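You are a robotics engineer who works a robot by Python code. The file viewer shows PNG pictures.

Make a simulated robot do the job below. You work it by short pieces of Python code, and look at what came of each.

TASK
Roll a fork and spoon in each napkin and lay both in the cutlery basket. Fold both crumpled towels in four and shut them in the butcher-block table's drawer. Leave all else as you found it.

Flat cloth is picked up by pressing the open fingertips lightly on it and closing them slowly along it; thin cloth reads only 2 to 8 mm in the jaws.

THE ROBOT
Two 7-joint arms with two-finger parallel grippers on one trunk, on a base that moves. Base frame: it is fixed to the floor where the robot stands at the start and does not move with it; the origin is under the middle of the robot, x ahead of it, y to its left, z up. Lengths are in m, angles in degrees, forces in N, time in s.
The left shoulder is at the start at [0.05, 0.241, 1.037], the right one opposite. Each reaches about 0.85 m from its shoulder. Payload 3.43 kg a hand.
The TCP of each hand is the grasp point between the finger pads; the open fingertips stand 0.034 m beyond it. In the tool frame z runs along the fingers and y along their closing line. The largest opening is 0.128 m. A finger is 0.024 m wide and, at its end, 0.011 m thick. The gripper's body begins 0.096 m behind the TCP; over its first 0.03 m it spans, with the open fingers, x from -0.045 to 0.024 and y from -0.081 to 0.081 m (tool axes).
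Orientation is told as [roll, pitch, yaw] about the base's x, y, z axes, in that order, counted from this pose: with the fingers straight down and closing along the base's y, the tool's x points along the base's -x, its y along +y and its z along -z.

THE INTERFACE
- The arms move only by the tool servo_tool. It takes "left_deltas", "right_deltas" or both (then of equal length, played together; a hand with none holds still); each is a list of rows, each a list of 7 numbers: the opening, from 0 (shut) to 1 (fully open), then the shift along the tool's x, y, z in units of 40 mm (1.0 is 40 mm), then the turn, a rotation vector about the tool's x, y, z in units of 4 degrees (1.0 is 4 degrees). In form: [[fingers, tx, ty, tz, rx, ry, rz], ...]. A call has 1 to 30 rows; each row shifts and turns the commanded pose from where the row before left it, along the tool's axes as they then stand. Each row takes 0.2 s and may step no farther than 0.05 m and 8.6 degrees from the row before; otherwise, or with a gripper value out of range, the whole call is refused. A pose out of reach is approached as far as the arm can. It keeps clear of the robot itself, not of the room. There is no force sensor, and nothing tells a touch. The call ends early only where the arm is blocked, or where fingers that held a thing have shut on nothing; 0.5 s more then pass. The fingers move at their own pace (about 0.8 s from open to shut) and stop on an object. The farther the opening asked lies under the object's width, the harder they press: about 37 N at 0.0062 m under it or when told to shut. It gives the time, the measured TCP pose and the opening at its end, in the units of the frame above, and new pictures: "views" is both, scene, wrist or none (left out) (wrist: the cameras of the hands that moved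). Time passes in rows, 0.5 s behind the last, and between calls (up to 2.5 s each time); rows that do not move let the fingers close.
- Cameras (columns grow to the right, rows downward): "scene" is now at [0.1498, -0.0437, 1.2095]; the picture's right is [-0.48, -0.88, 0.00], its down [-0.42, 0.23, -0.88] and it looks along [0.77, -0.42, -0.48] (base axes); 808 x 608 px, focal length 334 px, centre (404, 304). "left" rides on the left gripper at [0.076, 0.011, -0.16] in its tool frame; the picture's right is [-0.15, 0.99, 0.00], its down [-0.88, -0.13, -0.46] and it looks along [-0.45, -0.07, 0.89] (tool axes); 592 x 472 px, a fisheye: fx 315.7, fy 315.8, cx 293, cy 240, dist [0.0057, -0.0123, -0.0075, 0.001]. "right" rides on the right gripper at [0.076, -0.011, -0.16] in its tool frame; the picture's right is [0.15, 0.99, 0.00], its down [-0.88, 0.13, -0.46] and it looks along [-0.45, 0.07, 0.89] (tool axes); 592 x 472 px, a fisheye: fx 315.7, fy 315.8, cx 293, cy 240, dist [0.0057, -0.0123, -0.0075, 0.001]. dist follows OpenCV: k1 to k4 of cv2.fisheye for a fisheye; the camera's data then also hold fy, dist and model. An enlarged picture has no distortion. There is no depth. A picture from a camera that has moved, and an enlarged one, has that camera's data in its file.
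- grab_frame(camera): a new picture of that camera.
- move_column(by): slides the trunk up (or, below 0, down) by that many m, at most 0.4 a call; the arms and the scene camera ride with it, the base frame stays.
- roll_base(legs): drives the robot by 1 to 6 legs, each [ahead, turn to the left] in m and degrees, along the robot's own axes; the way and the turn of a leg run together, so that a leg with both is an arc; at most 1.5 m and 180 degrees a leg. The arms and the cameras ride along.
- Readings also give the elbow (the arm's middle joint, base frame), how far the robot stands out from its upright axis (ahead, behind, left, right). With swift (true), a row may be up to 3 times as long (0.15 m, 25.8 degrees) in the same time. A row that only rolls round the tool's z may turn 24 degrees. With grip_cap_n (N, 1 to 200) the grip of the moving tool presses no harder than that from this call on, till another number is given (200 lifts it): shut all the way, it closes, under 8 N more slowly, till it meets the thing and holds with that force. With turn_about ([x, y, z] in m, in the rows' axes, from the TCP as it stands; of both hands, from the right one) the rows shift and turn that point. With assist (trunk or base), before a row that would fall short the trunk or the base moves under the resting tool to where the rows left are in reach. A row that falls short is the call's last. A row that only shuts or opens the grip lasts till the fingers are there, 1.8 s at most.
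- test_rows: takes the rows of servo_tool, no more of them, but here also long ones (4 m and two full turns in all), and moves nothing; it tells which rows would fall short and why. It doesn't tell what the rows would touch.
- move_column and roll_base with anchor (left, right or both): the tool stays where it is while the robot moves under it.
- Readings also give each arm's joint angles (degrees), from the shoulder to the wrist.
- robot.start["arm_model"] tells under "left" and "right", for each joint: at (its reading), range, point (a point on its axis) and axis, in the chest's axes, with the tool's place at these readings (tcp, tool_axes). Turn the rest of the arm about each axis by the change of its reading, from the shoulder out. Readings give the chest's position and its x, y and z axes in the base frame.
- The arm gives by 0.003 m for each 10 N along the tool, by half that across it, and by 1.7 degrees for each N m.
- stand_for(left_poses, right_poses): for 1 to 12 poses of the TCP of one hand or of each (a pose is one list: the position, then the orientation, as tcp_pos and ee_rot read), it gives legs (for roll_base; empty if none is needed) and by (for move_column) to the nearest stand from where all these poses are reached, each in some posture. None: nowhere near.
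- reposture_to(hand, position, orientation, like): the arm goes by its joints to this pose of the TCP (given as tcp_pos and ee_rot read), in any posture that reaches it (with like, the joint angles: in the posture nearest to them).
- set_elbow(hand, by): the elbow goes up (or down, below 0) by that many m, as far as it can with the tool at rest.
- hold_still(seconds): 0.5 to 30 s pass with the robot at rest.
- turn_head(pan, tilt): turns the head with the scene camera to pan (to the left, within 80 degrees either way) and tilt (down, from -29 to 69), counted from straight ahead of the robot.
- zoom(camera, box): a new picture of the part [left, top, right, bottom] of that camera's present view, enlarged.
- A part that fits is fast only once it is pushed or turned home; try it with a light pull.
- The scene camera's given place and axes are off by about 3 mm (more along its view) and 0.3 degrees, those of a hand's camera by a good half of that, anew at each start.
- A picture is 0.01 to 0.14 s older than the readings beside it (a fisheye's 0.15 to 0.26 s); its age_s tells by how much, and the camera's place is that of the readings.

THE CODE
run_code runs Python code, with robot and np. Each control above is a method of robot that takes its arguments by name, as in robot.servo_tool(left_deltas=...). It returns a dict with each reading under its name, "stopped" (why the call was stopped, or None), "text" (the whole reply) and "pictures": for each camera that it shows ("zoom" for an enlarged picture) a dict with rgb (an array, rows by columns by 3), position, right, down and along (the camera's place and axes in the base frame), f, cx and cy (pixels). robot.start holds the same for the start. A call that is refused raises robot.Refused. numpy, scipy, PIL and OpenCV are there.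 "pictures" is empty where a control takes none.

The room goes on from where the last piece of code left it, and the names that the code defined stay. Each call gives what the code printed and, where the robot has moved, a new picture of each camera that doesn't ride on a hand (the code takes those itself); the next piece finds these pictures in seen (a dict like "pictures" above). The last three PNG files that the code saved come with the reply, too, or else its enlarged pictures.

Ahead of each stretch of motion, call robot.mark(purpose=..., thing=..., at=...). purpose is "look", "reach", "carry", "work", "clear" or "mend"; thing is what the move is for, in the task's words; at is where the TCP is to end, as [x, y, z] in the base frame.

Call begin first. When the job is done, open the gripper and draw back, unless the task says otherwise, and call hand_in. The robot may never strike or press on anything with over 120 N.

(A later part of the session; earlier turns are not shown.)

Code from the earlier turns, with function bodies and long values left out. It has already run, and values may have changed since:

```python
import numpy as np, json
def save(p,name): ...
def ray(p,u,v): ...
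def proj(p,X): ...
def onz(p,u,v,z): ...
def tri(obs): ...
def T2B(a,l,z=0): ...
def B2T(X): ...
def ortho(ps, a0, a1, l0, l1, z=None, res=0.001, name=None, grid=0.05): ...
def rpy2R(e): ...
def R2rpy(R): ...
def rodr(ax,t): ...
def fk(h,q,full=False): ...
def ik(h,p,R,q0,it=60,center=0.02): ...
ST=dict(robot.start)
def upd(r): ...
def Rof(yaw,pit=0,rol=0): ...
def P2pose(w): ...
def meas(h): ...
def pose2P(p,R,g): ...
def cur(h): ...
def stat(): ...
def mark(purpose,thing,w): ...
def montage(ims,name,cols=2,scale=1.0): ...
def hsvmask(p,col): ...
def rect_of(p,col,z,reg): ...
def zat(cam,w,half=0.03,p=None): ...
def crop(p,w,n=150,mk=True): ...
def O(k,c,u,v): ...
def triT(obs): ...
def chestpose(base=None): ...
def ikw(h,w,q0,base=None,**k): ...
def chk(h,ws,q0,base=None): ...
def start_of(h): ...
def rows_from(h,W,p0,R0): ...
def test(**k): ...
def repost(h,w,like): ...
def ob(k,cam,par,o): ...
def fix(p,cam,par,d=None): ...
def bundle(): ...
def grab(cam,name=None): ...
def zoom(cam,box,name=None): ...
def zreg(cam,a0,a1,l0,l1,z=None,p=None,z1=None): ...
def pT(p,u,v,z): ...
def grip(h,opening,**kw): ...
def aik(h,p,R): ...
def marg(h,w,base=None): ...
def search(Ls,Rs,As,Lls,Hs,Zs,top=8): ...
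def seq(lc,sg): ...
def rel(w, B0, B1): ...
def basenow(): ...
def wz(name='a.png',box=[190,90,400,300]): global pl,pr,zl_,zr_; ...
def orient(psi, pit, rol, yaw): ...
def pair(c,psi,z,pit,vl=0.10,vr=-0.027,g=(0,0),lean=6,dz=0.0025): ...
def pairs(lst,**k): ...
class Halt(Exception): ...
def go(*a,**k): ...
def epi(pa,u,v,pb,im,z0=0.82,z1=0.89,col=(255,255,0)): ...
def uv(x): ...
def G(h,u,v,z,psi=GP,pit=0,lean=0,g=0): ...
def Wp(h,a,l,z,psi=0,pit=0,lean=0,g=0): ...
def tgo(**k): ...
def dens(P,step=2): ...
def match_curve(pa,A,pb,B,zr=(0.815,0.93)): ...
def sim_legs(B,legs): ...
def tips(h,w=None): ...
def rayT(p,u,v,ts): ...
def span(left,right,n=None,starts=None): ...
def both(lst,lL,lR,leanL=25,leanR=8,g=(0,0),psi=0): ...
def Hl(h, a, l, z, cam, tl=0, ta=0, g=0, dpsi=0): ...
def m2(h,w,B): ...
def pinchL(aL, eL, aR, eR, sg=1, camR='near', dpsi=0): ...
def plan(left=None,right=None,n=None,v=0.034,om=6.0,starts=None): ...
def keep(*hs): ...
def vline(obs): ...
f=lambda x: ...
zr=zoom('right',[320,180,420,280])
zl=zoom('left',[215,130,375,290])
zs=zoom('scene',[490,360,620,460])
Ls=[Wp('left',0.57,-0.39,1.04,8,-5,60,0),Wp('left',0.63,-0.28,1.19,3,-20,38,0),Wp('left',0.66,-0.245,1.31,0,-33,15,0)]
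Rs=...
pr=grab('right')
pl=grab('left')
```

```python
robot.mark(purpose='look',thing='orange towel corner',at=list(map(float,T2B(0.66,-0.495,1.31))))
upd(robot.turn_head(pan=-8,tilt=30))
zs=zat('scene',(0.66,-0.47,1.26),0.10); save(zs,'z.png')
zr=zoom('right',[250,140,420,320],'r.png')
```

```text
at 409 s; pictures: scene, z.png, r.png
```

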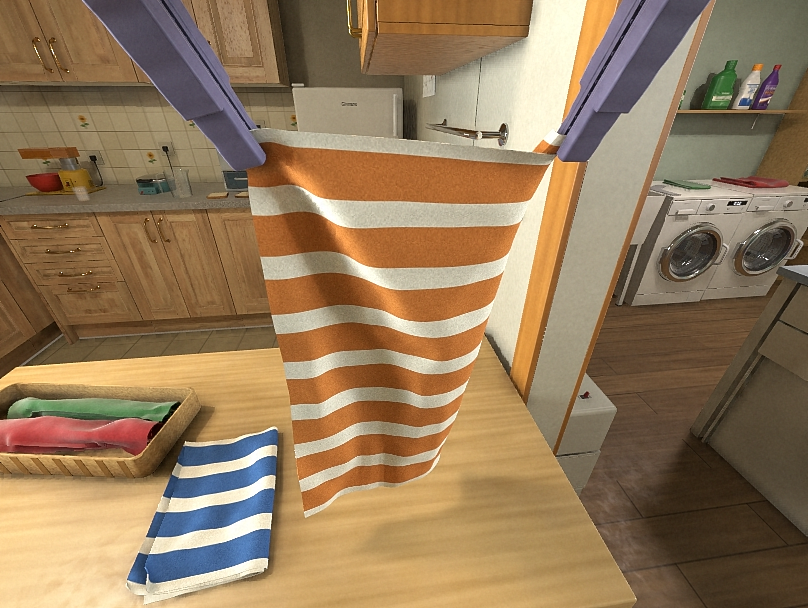

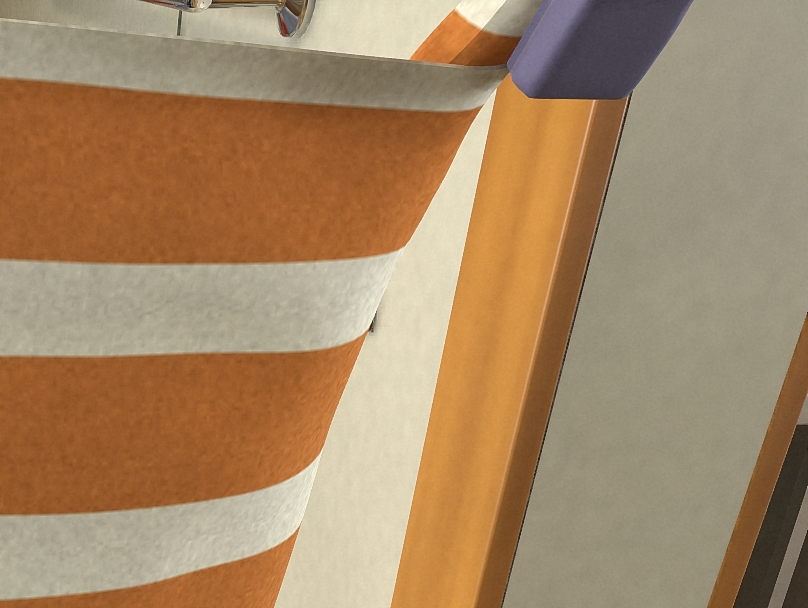

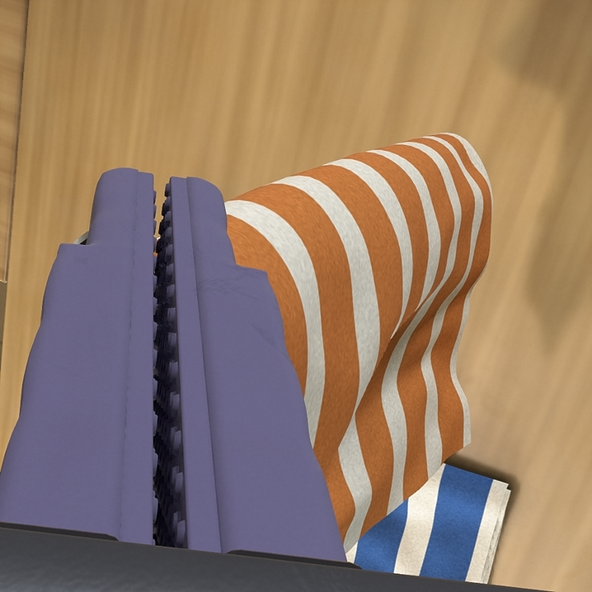

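```python
Ls=[Wp('left',0.77,-0.27,1.28,-30,-34,-3,0),Wp('left',0.77,-0.32,1.225,-62,-35,-22,0),Wp('left',0.71,-0.38,1.20,-90,-35,-38,0)]
Rs=[Wp('right',0.77,-0.49,1.18,5,-25,25,0),Wp('right',0.74,-0.47,1.04,18,-12,48,0),Wp('right',0.675,-0.46,0.975,30,0,64,0)]
print([m2('left',w,basenow()) for w in Ls],[m2('right',w,basenow()) for w in Rs],span(Ls,Rs).max())
mark('mend','orange towel, twisted corner',Rs[-1])
tgo(left=Ls,right=Rs,starts=keep())
ps=grab('scene'); save(ps,'s.png')
grip('right',0.045)
tgo(right=[Wp('right',0.70,-0.525,0.985,30,0,62,0.05)],n=[4],starts=keep('right'))
upd(robot.hold_still(seconds=1.5))
pr=grab('right'); pl=grab('left'); montage([pl['rgb'],pr['rgb']],'w.png',2)
zs=zreg('scene',0.62,0.80,-0.54,-0.30,z=0.83,z1=1.05); save(zs,'z.png')
```

```text
[33, 41, 33] [39, 31, 17] 0.248
left 22 rows -> [0.7105, -0.3802, 1.199, -156.5777, -43.6593, -26.6421, 0.002] err [0.0005, -0.0002, -0.001] [117.7, 22.6, -80.8, 106.9, 80.8, -70.1, -75.3]
right 22 rows -> [0.6752, -0.46, 0.9755, 143.0704, 45.6775, 51.31, 0.002] err [0.0002, -0.0, 0.0005] [77.7, 43.1, -82.3, 61.2, 145.4, -97.9, -99.8]
grip [0.0452]
right 4 rows -> [0.7006, -0.5254, 0.9844, 140.6271, 42.7799, 49.9231, 0.0502] err [0.0006, -0.0004, -0.0006] [80.4, 39.9, -80.9, 43.5, 140.9, -110.9, -106.1]
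at 419 s; pictures: scene, s.png, w.png, z.png
```

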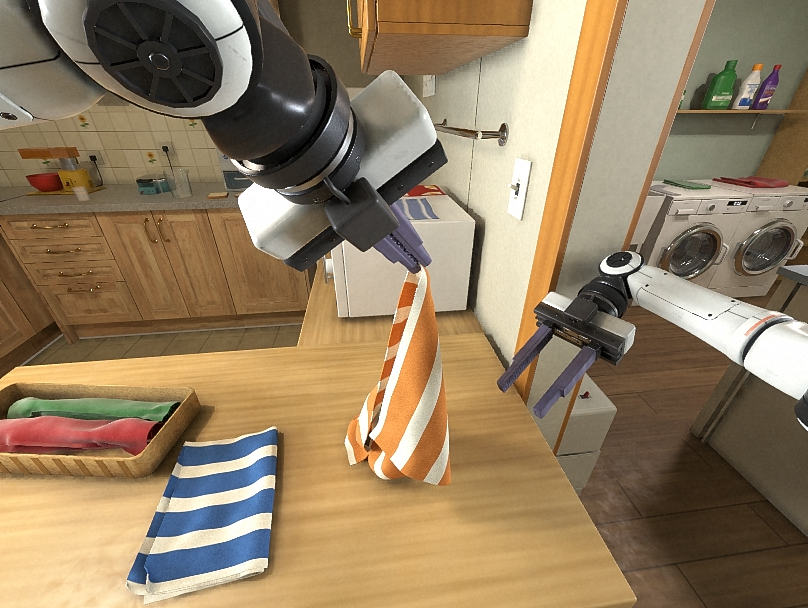

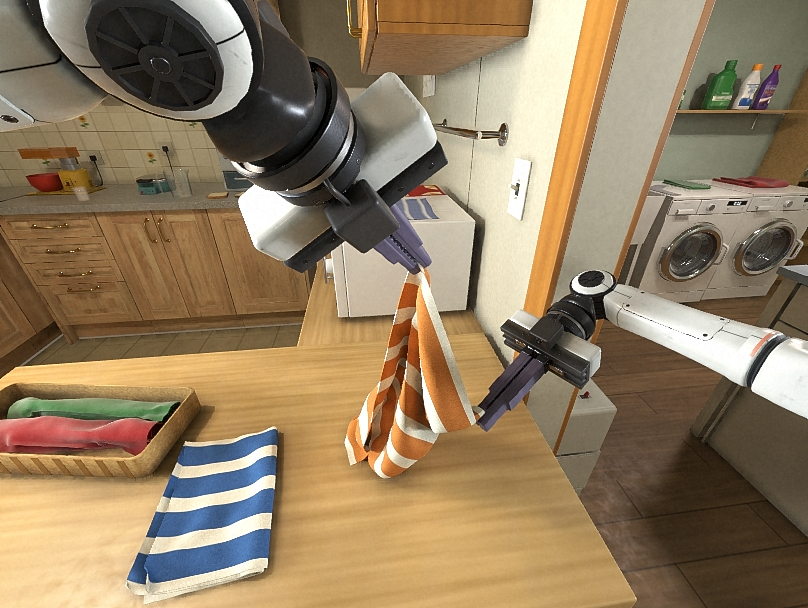

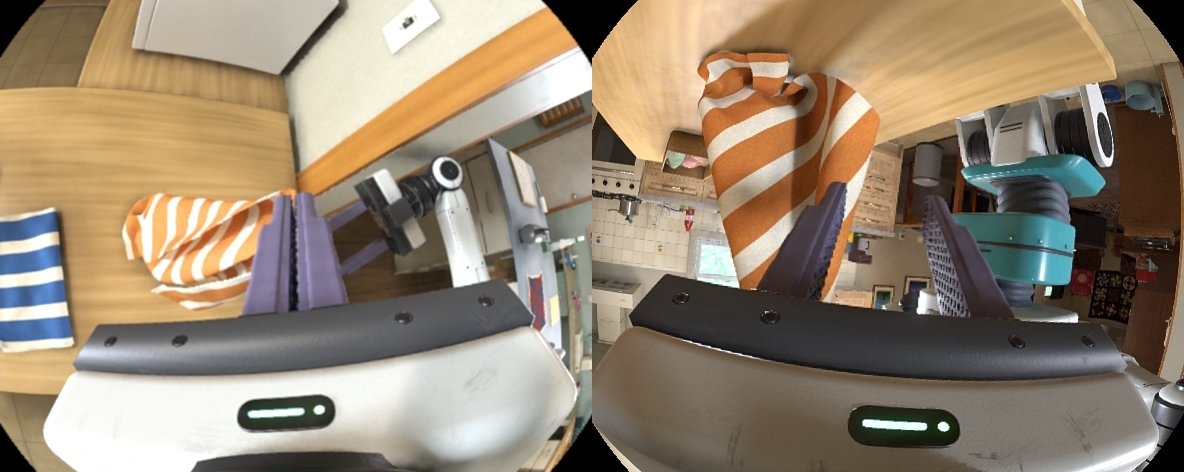

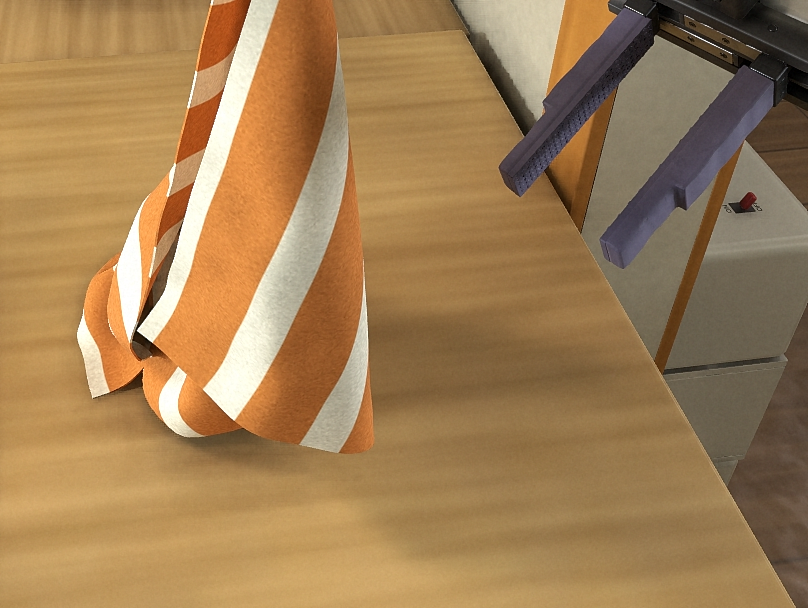

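```python
zs=zoom('scene',[340,400,470,500]); zl=zoom('left',[115,200,255,340]); montage([zs['rgb'],zl['rgb']],'a.png',2); print(1)
```

```text
1
at 421 s; pictures: a.png
```

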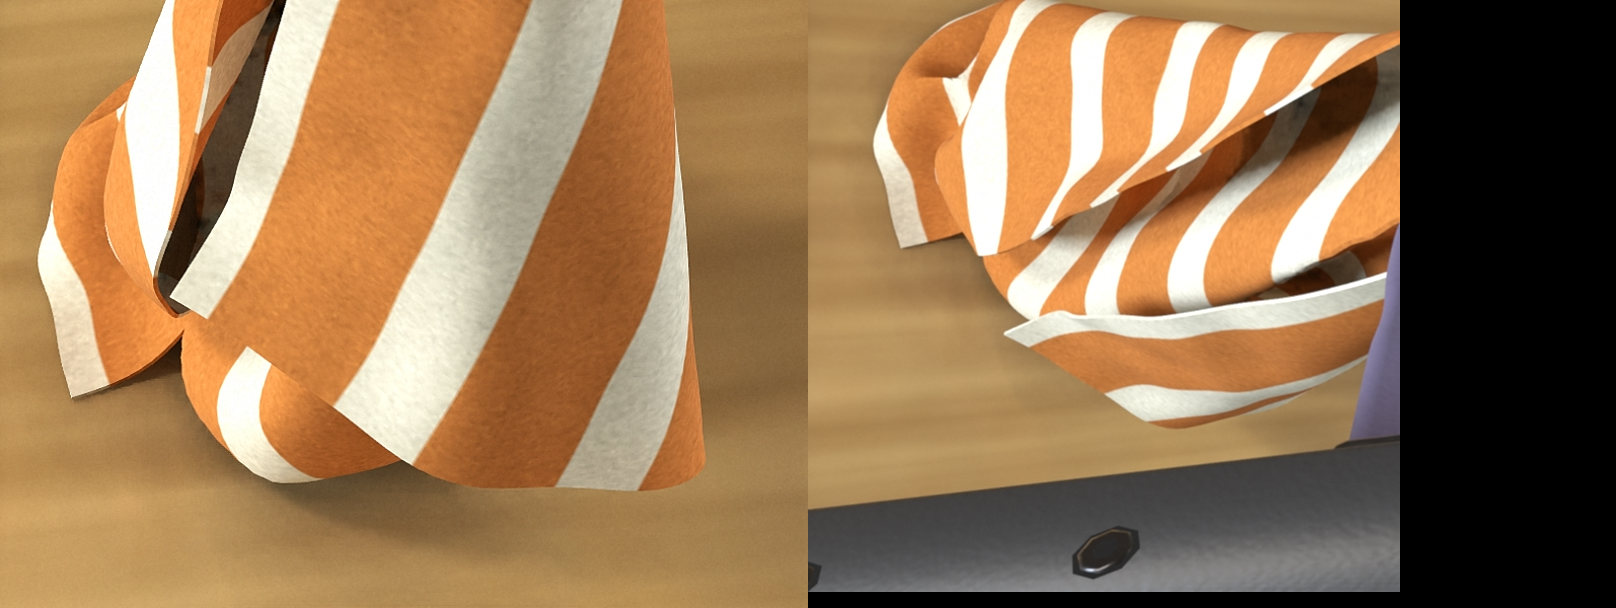

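```python
print('O1',triT([(zs,171,296),(zl,197,332)])); print('selv',triT([(zs,209,318),(zl,220,346)])); print('orange end',triT([(zs,336,403),(zl,299,393)])); print('white end',triT([(zs,412,463),(zl,340,423)]))
print('tail corner',triT([(zs,72,400),(zl,93,248)])); print('other edge',triT([(zs,170,230),(zl,226,238)]))
B=basenow()
for psi in (-30,0,30,60):
    print(psi,[((pit,lean),m2('left',Wp('left',0.78,-0.33,1.20,psi,pit,lean,0),B)) for pit,lean in [(-35,-38),(-35,-15),(-35,0),(-15,-15),(0,0),(20,0),(20,20),(-35,15)]])
for a,l in [(0.76,-0.40),(0.76,-0.34),(0.70,-0.36)]:
    print(a,l,[(psi,m2('right',Wp('right',a,l,0.905,psi,0,68,0.05),B)) for psi in (-130,-110,-90,-70,-45,0)])
```

```text
O1 ([0.6945, -0.3072, 0.9234], [0.0004, 0.0004])
selv ([0.6891, -0.3154, 0.9212], [0.0008, 0.0008])
orange end ([0.6696, -0.3433, 0.9132], [0.0005, 0.0005])
white end ([0.6567, -0.3591, 0.9076], [0.0005, 0.0005])
tail corner ([0.7445, -0.275, 0.8182], [0.0006, 0.0006])
other edge ([0.7311, -0.3131, 0.9034], [0.0062, 0.0062])
-30 [((-35, -38), 16), ((-35, -15), 32), ((-35, 0), 40), ((-15, -15), 14), ((0, 0), -99), ((20, 0), -99), ((20, 20), -99), ((-35, 15), 46)]
0 [((-35, -38), -99), ((-35, -15), 14), ((-35, 0), 28), ((-15, -15), -99), ((0, 0), -99), ((20, 0), -99), ((20, 20), -99), ((-35, 15), 40)]
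30 [((-35, -38), -99), ((-35, -15), -99), ((-35, 0), 11), ((-15, -15), -99), ((0, 0), -99), ((20, 0), -99), ((20, 20), -99), ((-35, 15), 26)]
60 [((-35, -38), -99), ((-35, -15), -99), ((-35, 0), -99), ((-15, -15), -99), ((0, 0), -99), ((20, 0), -99), ((20, 20), 31), ((-35, 15), 6)]
0.76 -0.4 [(-130, 11), (-110, 14), (-90, 22), (-70, 18), (-45, 28), (0, 28)]
0.76 -0.34 [(-130, 4), (-110, 14), (-90, 21), (-70, 22), (-45, 28), (0, 28)]
0.7 -0.36 [(-130, 2), (-110, 8), (-90, 4), (-70, 8), (-45, 16), (0, 28)]
at 421 s; pictures: none, as the robot has not moved
```

```python
Ls=[Wp('left',0.67,-0.355,1.175,-90,-37,-33,0),Wp('left',0.635,-0.335,1.135,-90,-40,-28,0)]
print([m2('left',w,basenow()) for w in Ls])
mark('mend','orange towel corner',[0.85,-0.35,0.93])
tgo(left=Ls,n=[3,4],starts=keep('left'))
upd(robot.hold_still(seconds=1.0))
pr=grab('right'); pl=grab('left'); montage([pl['rgb'],pr['rgb']],'w.png',2)
zs=zreg('scene',0.56,0.80,-0.44,-0.20,z=0.82,z1=0.92); save(zs,'z.png')
```

```text
[27, 17]
left 7 rows -> [0.6348, -0.335, 1.1352, -158.3614, -34.7561, -34.4871, 0.002] err [-0.0002, 0.0, 0.0002] [109.1, 38.9, -77.2, 127.1, 84.7, -64.6, -73.3]
at 424 s; pictures: scene, w.png, z.png
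```

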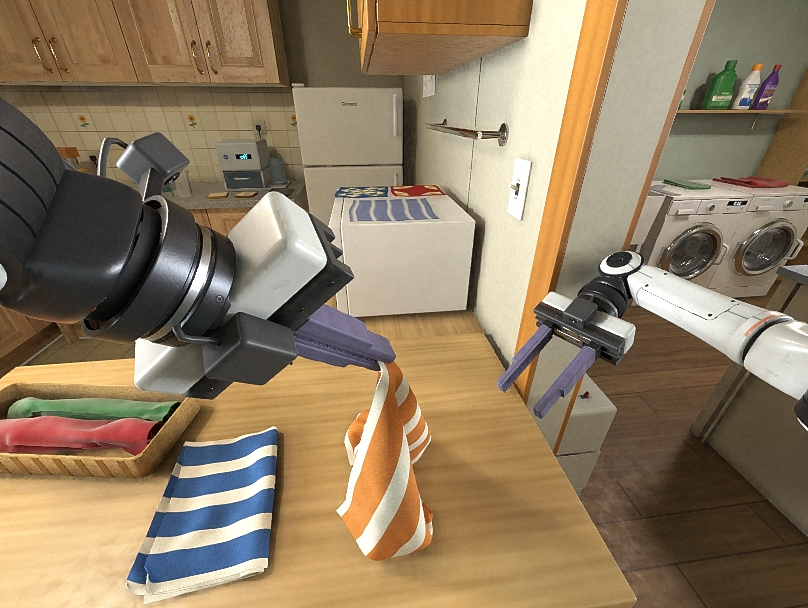

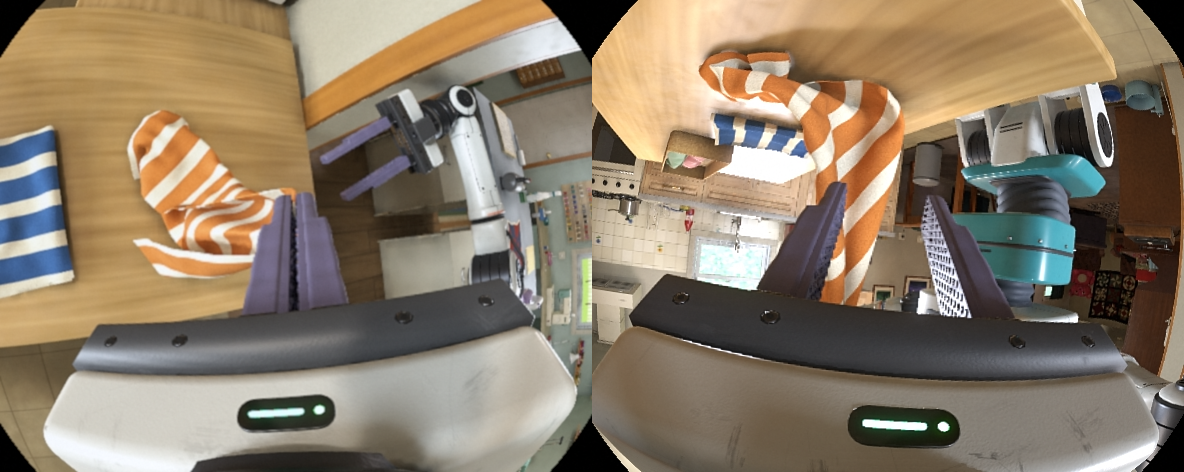

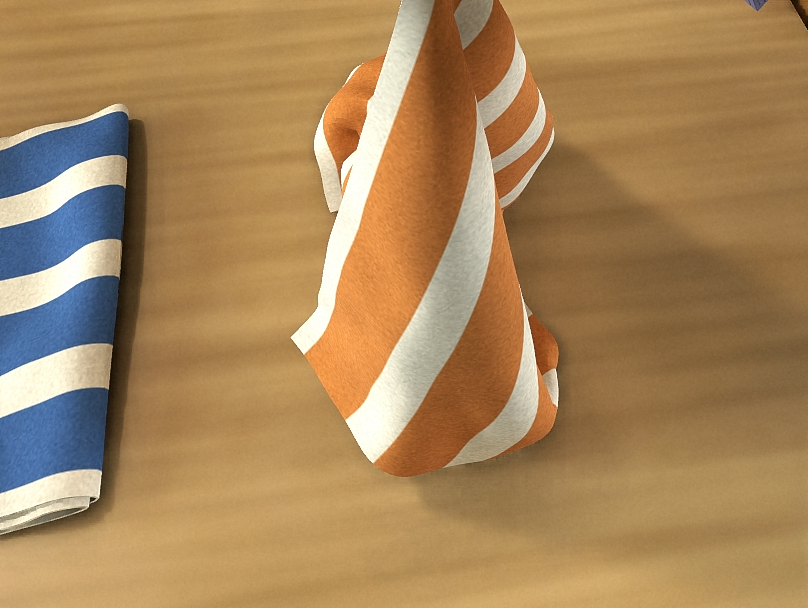

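```python
Ls=[Wp('left',0.685,-0.34,1.075,-90,-42,-24,0),Wp('left',0.775,-0.35,1.0,-90,-45,-18,0),Wp('left',0.845,-0.35,0.945,-90,-46,-15,0)]
print([m2('left',w,basenow()) for w in Ls])
tgo(left=Ls,n=[4,4,4],starts=keep('left'))
zs=zreg('scene',0.56,0.86,-0.46,-0.18,z=0.82,z1=0.92); save(zs,'z.png')
ortho([zs],0.55,0.85,-0.46,-0.16,z=0.824,res=0.0005,name='o.png',grid=0.02)
```

```text
[24, 49, 36]
left 12 rows -> [0.8447, -0.3502, 0.9446, -165.1223, -20.8523, -44.0885, 0.002] err [-0.0003, -0.0002, -0.0004] [79.9, 23.0, -81.1, 69.7, 103.9, -48.8, -137.6]
at 427 s; pictures: scene, z.png, o.png
```

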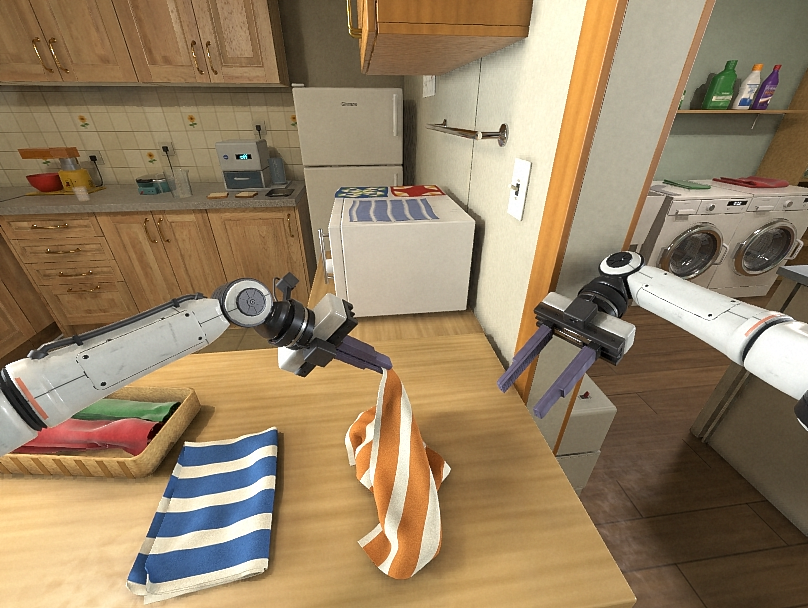

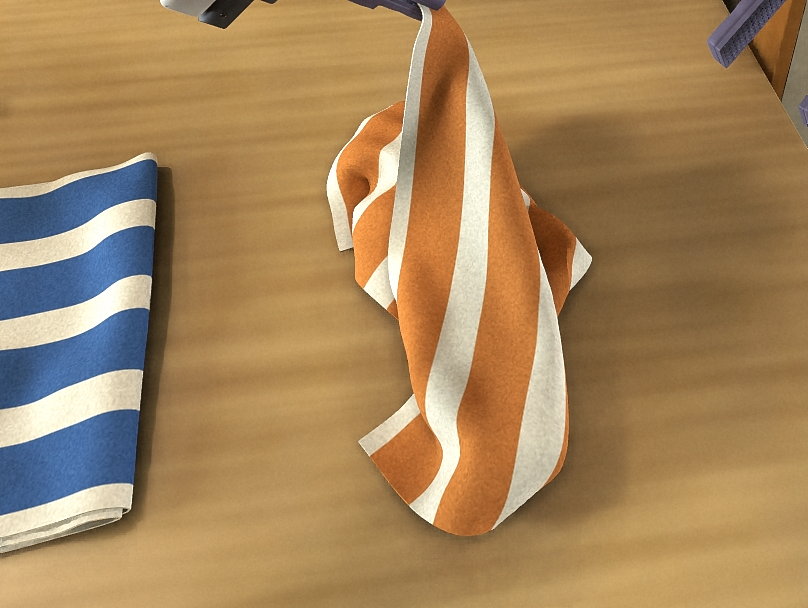

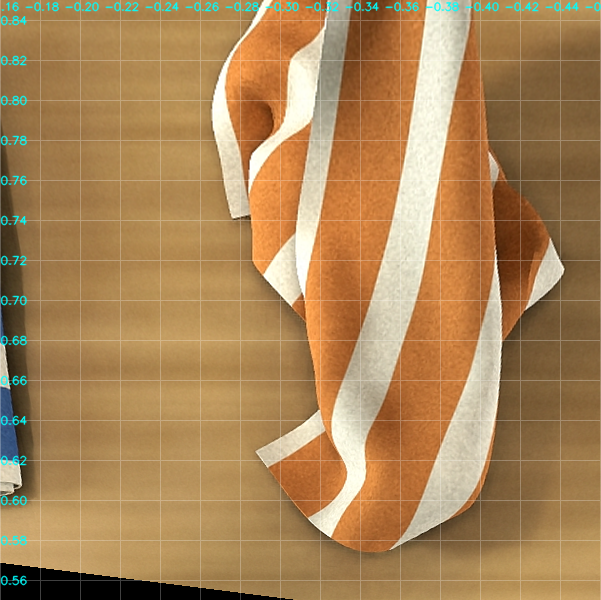

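```python
Rs=[Wp('right',0.64,-0.47,0.955,-20,0,32,0.04),Wp('right',0.615,-0.37,0.925,-85,0,8,0.036),Wp('right',0.626,-0.300,0.852,-144,-1.3,0,0.034)]
print([m2('right',w,basenow()) for w in Rs])
mark('reach','orange towel corner',Rs[-1])
tgo(right=Rs,starts=keep('right'),om=7.5)
zr=zoom('right',[200,110,390,290],'r.png')
ortho([zr],0.58,0.68,-0.35,-0.25,z=0.823,res=0.0002,name='o.png',grid=0.01)
print(tips('right'))
```

```text
[21, 28, 34]
right 32 rows -> [0.6266, -0.2999, 0.8513, -54.0073, 0.9121, -0.7862, 0.0353] err [0.0006, 0.0001, -0.0007] [92.9, 10.6, -101.4, 93.7, 93.0, -79.9, 137.3]
{(1, 1): [0.6338, -0.2798, 0.8509], (1, -1): [0.648, -0.2992, 0.851], (-1, 1): [0.6053, -0.3005, 0.8517], (-1, -1): [0.6194, -0.32, 0.8517]}
at 434 s; pictures: scene, r.png, o.png
```

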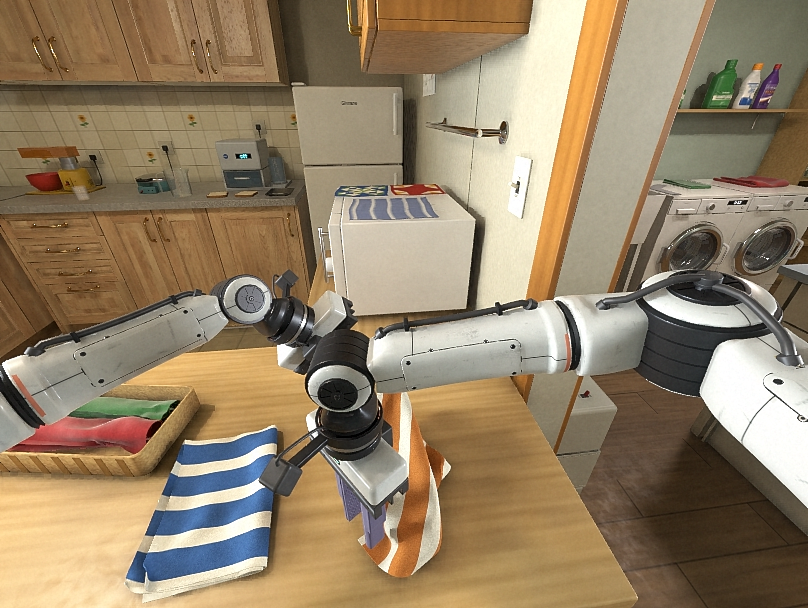

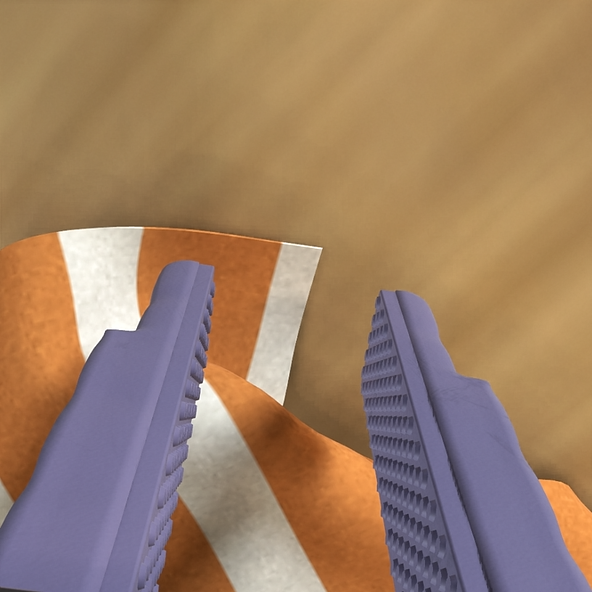

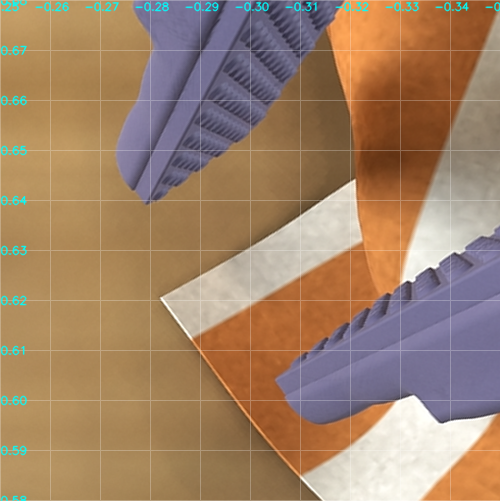

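```python
dd=np.array([-0.83,-0.56]); c0=np.array([0.622,-0.295])
go(right=[Wp('right',*c0,0.832,-146,-1.3,0,0.034),Wp('right',*c0,0.8188,-146,-1.3,0,0.034)],n=[2,2],starts=keep('right'))
go(right=[Wp('right',*(c0+0.003*dd),0.8185,-146,-1.6,0,0.017),Wp('right',*(c0+0.006*dd),0.8188,-146,-2,0,0.0)],n=[4,4],starts=keep('right')); grip('right',0)
zr=zoom('right',[220,120,370,270]); zs=zat('scene',(0.62,-0.30,0.83),0.06); montage([zs['rgb'],zr['rgb']],'a.png',2)
```

```text
right 4 rows -> [0.6227, -0.2953, 0.8212, -55.9098, 0.9645, -0.8944, 0.0353] err [0.0007, -0.0003, 0.0024] [89.7, 9.3, -103.3, 92.5, 90.0, -77.7, 139.9]
right 8 rows -> [0.6182, -0.2967, 0.8214, -56.0162, 1.6583, -1.1182, 0.002] err [0.0012, 0.0017, 0.0026] [89.6, 9.4, -103.1, 93.0, 90.5, -78.2, 140.2]
grip [0.002]
at 437 s; pictures: scene, a.png
```

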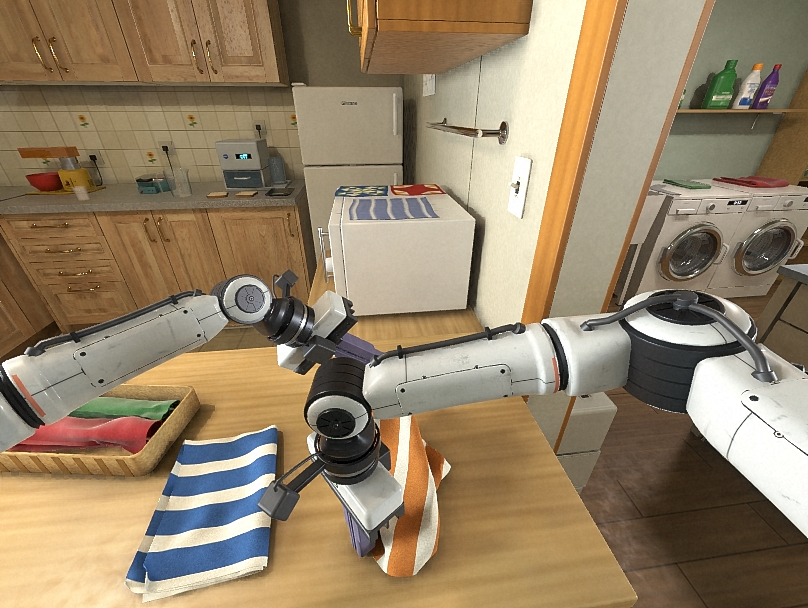

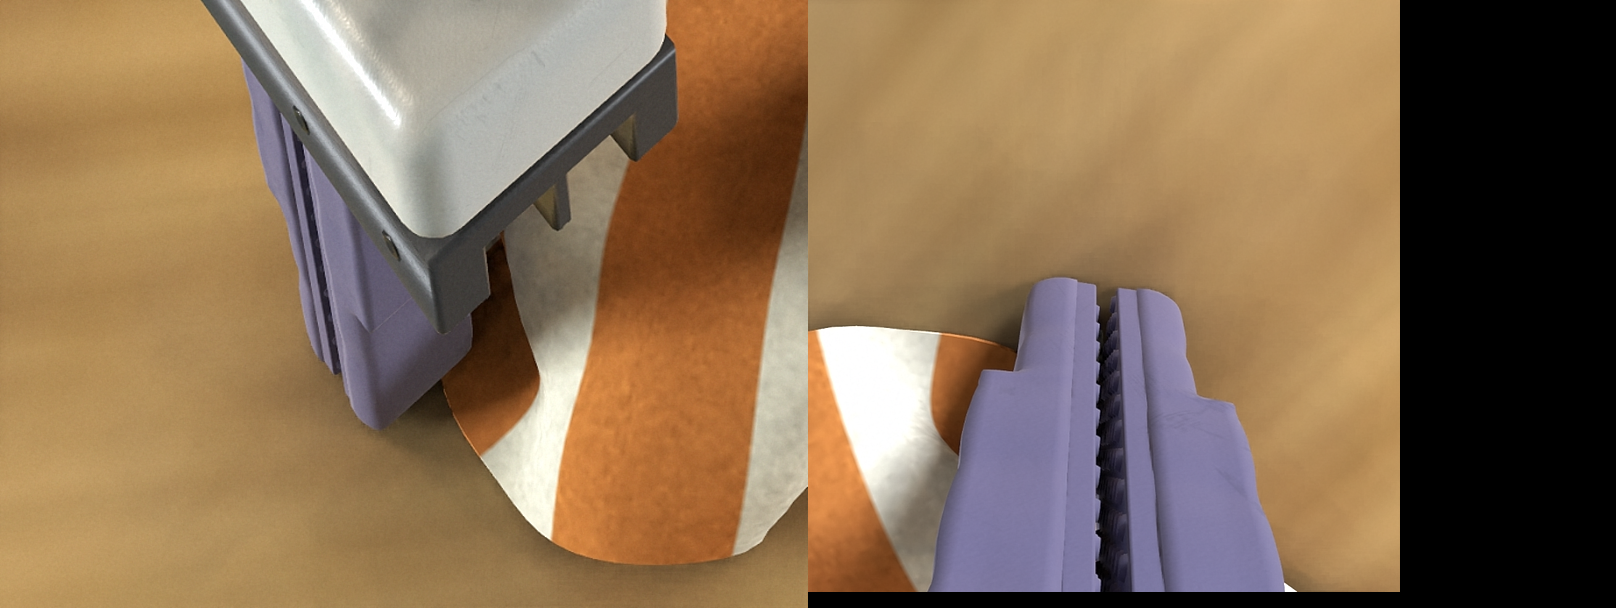

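```python
Rs=[Wp('right',0.615,-0.33,0.95,-115,0,0,0),Wp('right',0.62,-0.42,1.10,-65,-6,8,0),Wp('right',0.635,-0.485,1.25,-22,-25,8,0),Wp('right',0.63,-0.50,1.315,0,-33,4,0)]
Ls=[Wp('left',0.83,-0.32,1.03,-80,-42,-12,0),Wp('left',0.79,-0.26,1.15,-50,-36,-3,0),Wp('left',0.70,-0.235,1.26,-18,-34,6,0),Wp('left',0.63,-0.225,1.315,0,-33,8,0)]
print([m2('left',w,basenow()) for w in Ls],[m2('right',w,basenow()) for w in Rs],span(Ls,Rs).max())
mark('work','orange towel',Rs[-1])
tgo(left=Ls,right=Rs,starts=keep(),om=7.5)
upd(robot.hold_still(seconds=1.0))
print(ST['left_grip_width'],ST['right_grip_width'])
pr=grab('right'); pl=grab('left'); montage([pl['rgb'],pr['rgb']],'w.png',2)
```

```text
[52, 48, 31, 15] [39, 29, 18, 15] 0.275
left 23 rows -> [0.6298, -0.225, 1.3146, -90.1115, -32.7384, -7.926, 0.002] err [-0.0002, 0.0, -0.0004] [141.9, 29.8, -80.3, 93.6, 111.8, -99.7, -21.8]
right 23 rows -> [0.6306, -0.4997, 1.3148, 89.8902, -33.2415, 3.9941, 0.002] err [0.0006, 0.0003, -0.0002] [145.2, 43.8, -83.8, 98.5, 111.6, -105.3, -29.9]
0.002 0.002
at 444 s; pictures: scene, w.png
```

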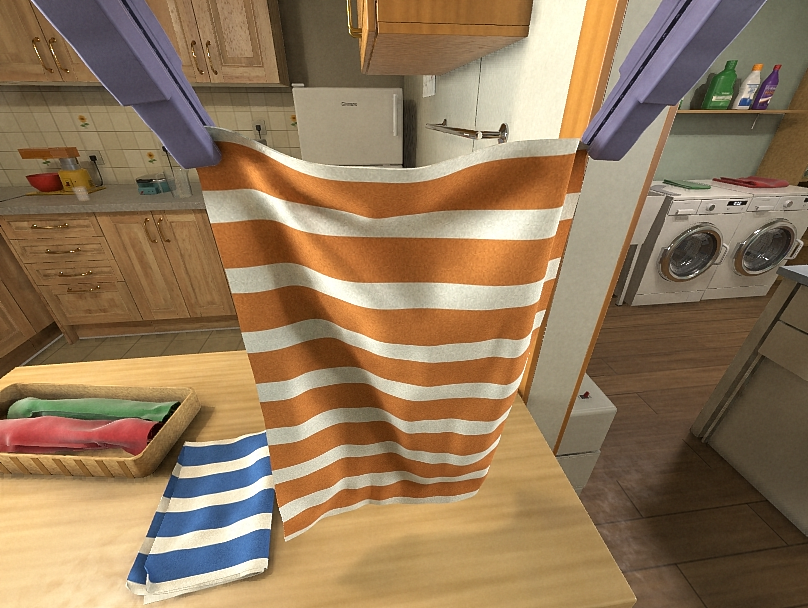

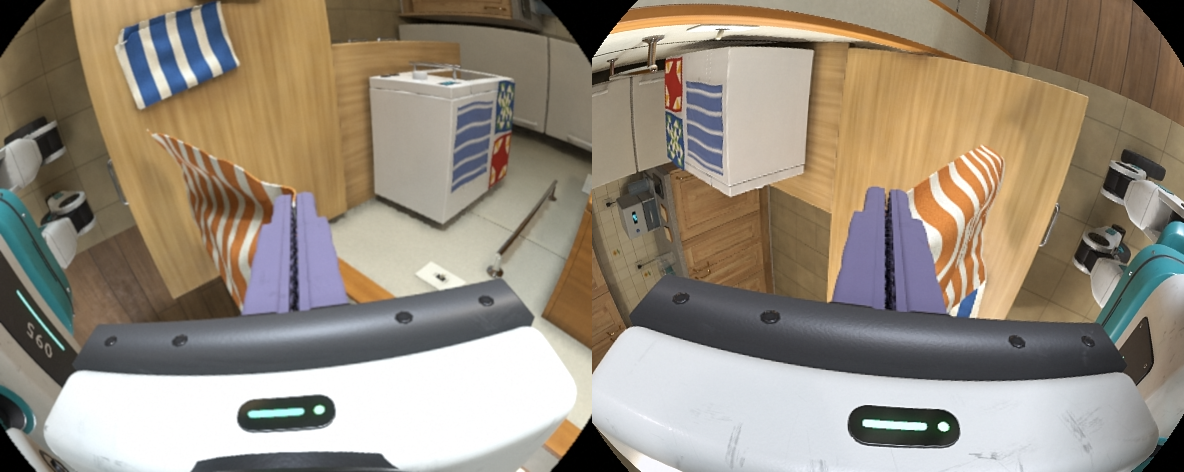

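```python
zs=zat('scene',(0.63,-0.48,1.29),0.05); zs2=zat('scene',(0.63,-0.24,1.29),0.05); montage([zs2['rgb'],zs['rgb']],'a.png',2)
s1=zoom('scene',[440,440,520,500]); r1=zoom('right',[350,120,430,200]); montage([s1['rgb'],r1['rgb']],'b.png',2)
ps=grab('scene')
print('BL',triT([(ps,286,540),(pl,146,128)]))
```

```text
BL ([0.6026, -0.2039, 0.8898], [0.0036, 0.0036])
at 445 s; pictures: a.png, b.png
```

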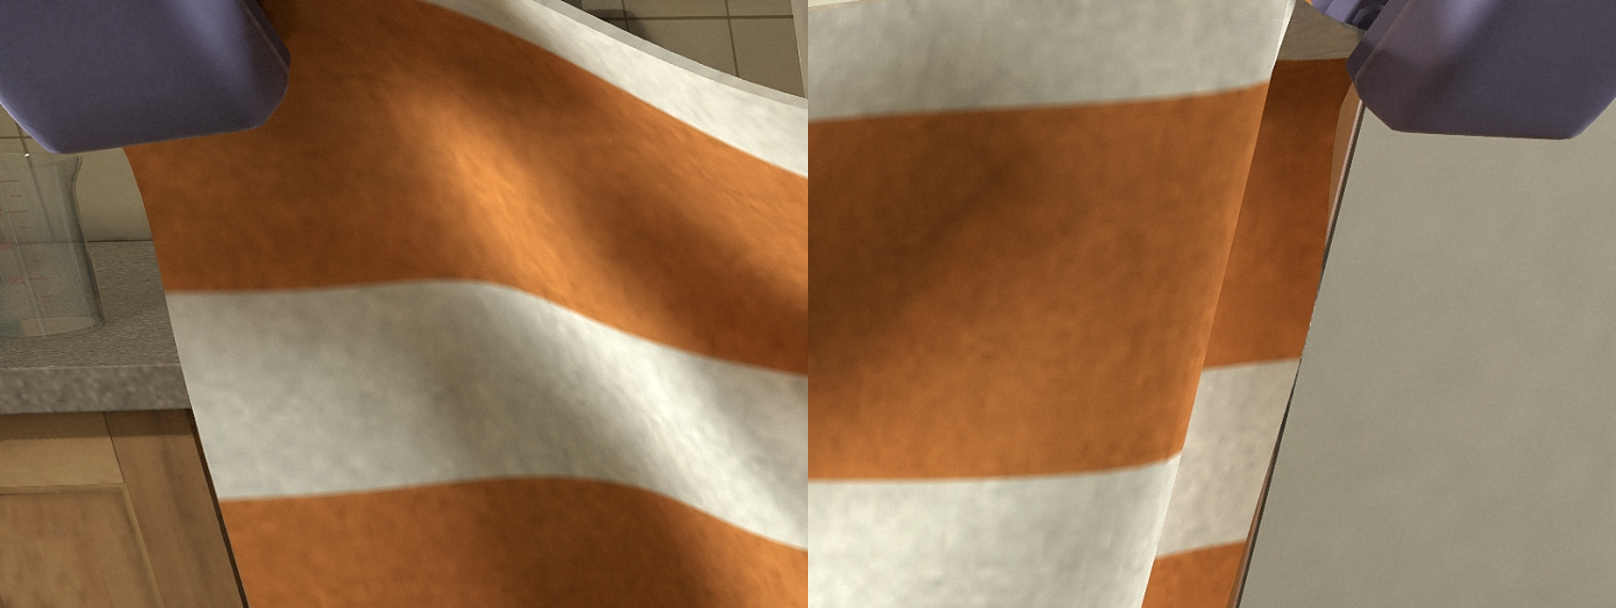

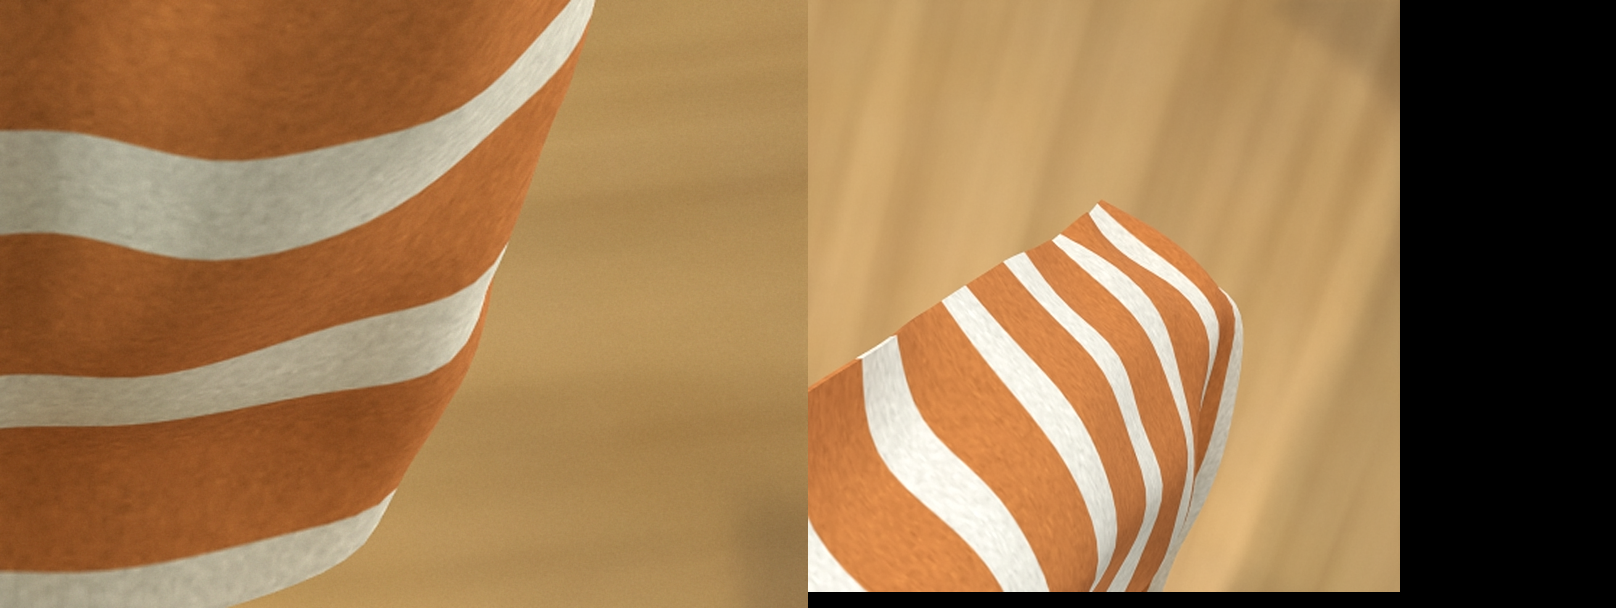

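```python
tgo(left=[Wp('left',0.615,-0.215,1.315,0,-30,8,0)],right=[Wp('right',0.615,-0.517,1.315,0,-30,0,0)],n=[4],starts=keep())
upd(robot.hold_still(seconds=1.0))
pr=grab('right'); pl=grab('left'); montage([pl['rgb'],pr['rgb']],'w.png',2)
```

```text
left 4 rows -> [0.6153, -0.2146, 1.3144, -90.0517, -29.8455, -8.107, 0.002] err [0.0003, 0.0004, -0.0006] [141.9, 31.0, -79.3, 93.2, 114.7, -102.2, -21.9]
right 4 rows -> [0.6152, -0.5159, 1.3149, 90.1866, -30.0004, -0.1232, 0.002] err [0.0002, 0.0011, -0.0001] [146.6, 42.7, -84.3, 96.8, 113.2, -110.8, -30.2]
at 448 s; pictures: scene, w.png
```

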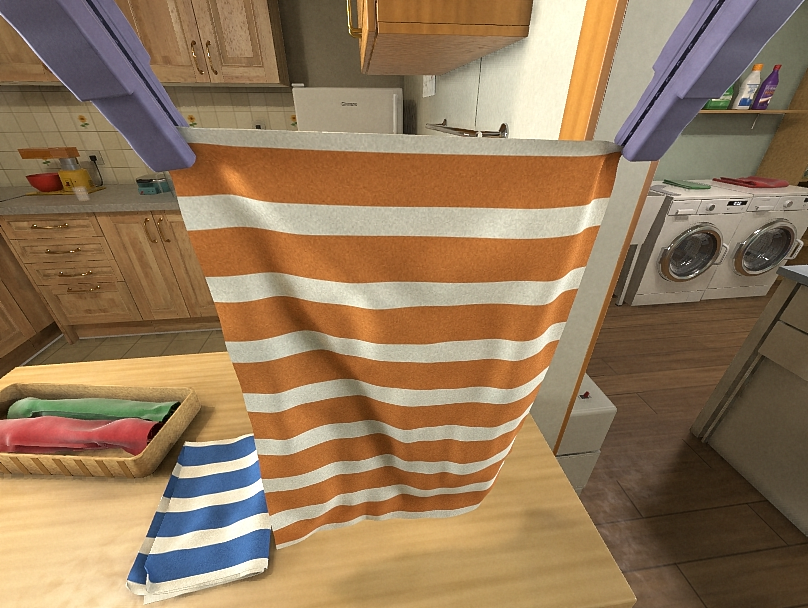

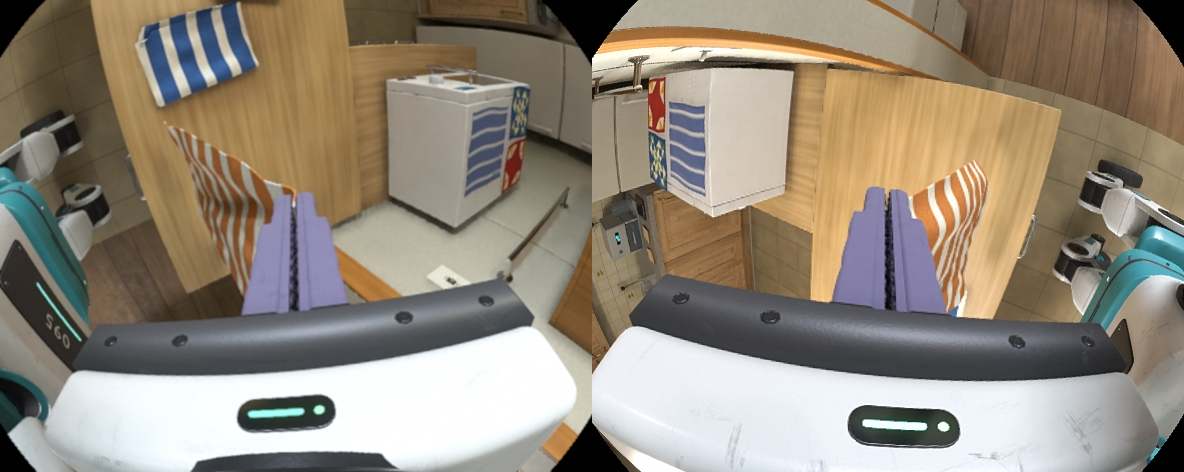

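```python
path=[(0.585,1.275,-24),(0.655,1.21,-26),(0.77,1.135,-32),(0.885,1.04,-40),(0.975,0.955,-46),(1.0,0.922,-48)]
Ls,Rs=both(path,-0.213,-0.514,leanL=8,leanR=-4)
print([m2('left',w,basenow()) for w in Ls],[m2('right',w,basenow()) for w in Rs])
p,R=P2pose(np.array(Rs[-1])); print('cam',B2T(p+R@[0.076,-0.011,-0.16]).round(3))
mark('work','orange towel',Rs[-1])
tgo(left=Ls,right=Rs,n=[4,4,4,5,4,3],starts=keep())
upd(robot.turn_head(pan=0,tilt=50))
zs=zreg('scene',0.53,1.03,-0.60,-0.14,z1=0.92); save(zs,'z.png')
ortho([zs],0.52,1.0,-0.60,-0.10,z=0.822,res=0.0007,name='o.png',grid=0.05)
```

```text
[13, 29, 42, 50, 44, 40] [9, 20, 35, 43, 53, 49]
cam [ 0.86  -0.576  1.063]
left 24 rows -> [1.0, -0.213, 0.9215, -89.9197, -47.9172, -8.1322, 0.002] err [-0.0, 0.0, -0.0005] [89.4, 15.8, -104.2, 57.5, 61.5, -38.7, -32.9]
right 24 rows -> [1.0003, -0.5126, 0.9225, 90.1444, -48.1389, -3.8863, 0.002] err [0.0003, 0.0014, 0.0005] [93.5, 24.1, -111.2, 64.0, 55.4, -45.2, -24.7]
at 454 s; pictures: scene, z.png, o.png
```

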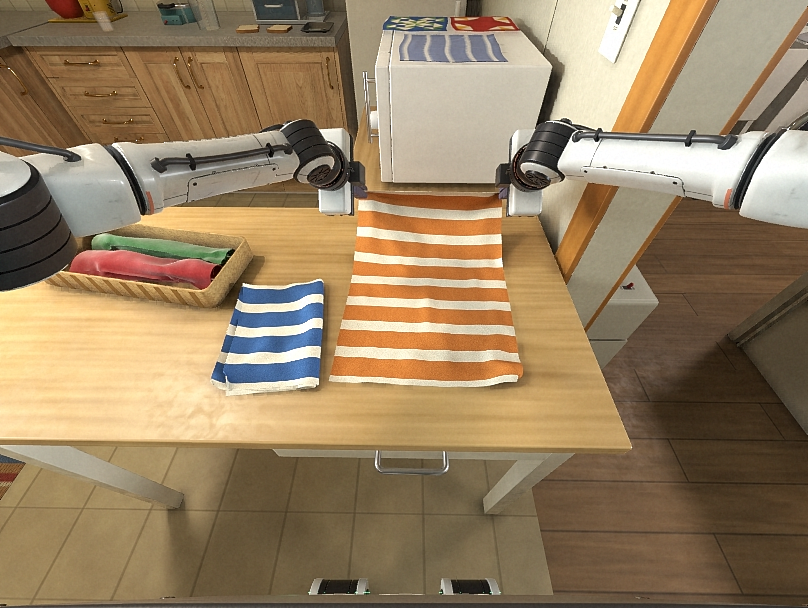

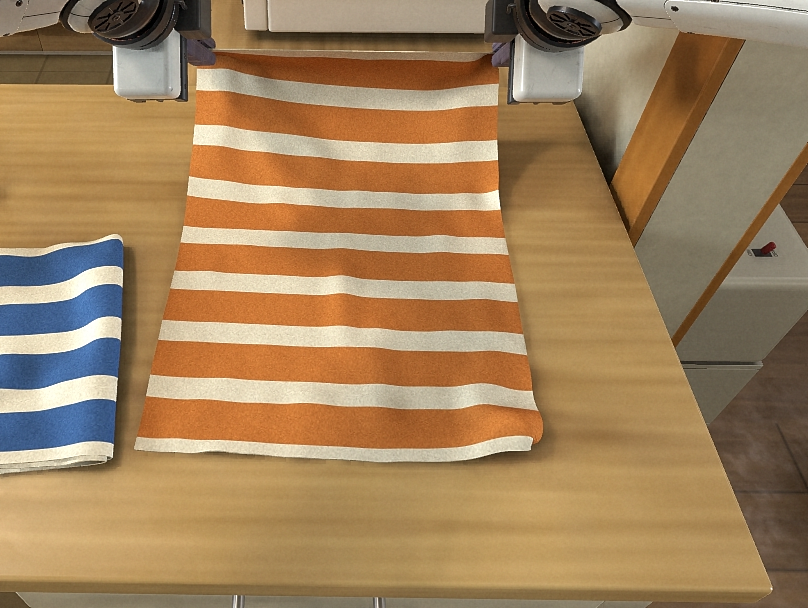

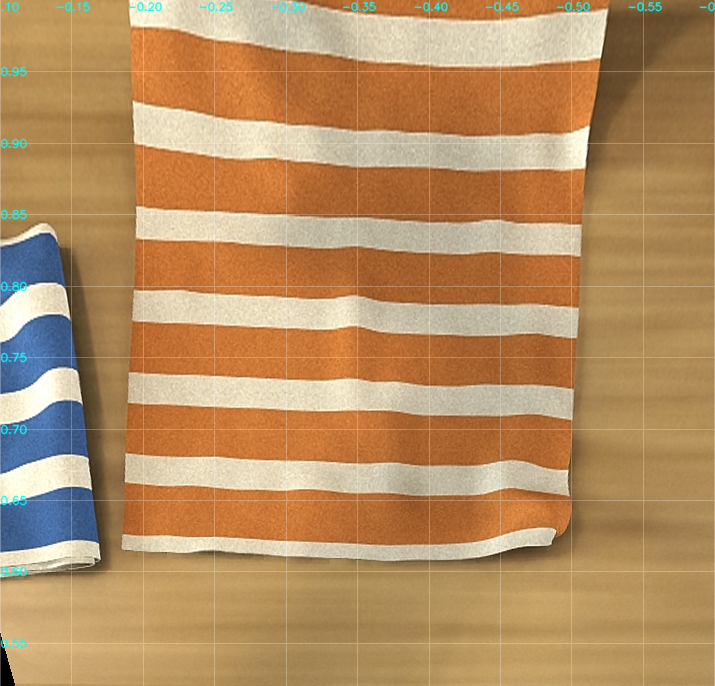

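```python
zs=zat('scene',(0.63,-0.48,0.825),0.04); save(zs,'z.png')
pr=grab('right'); save(pr,'r.png')
```

```text
at 454 s; pictures: z.png, r.png
```

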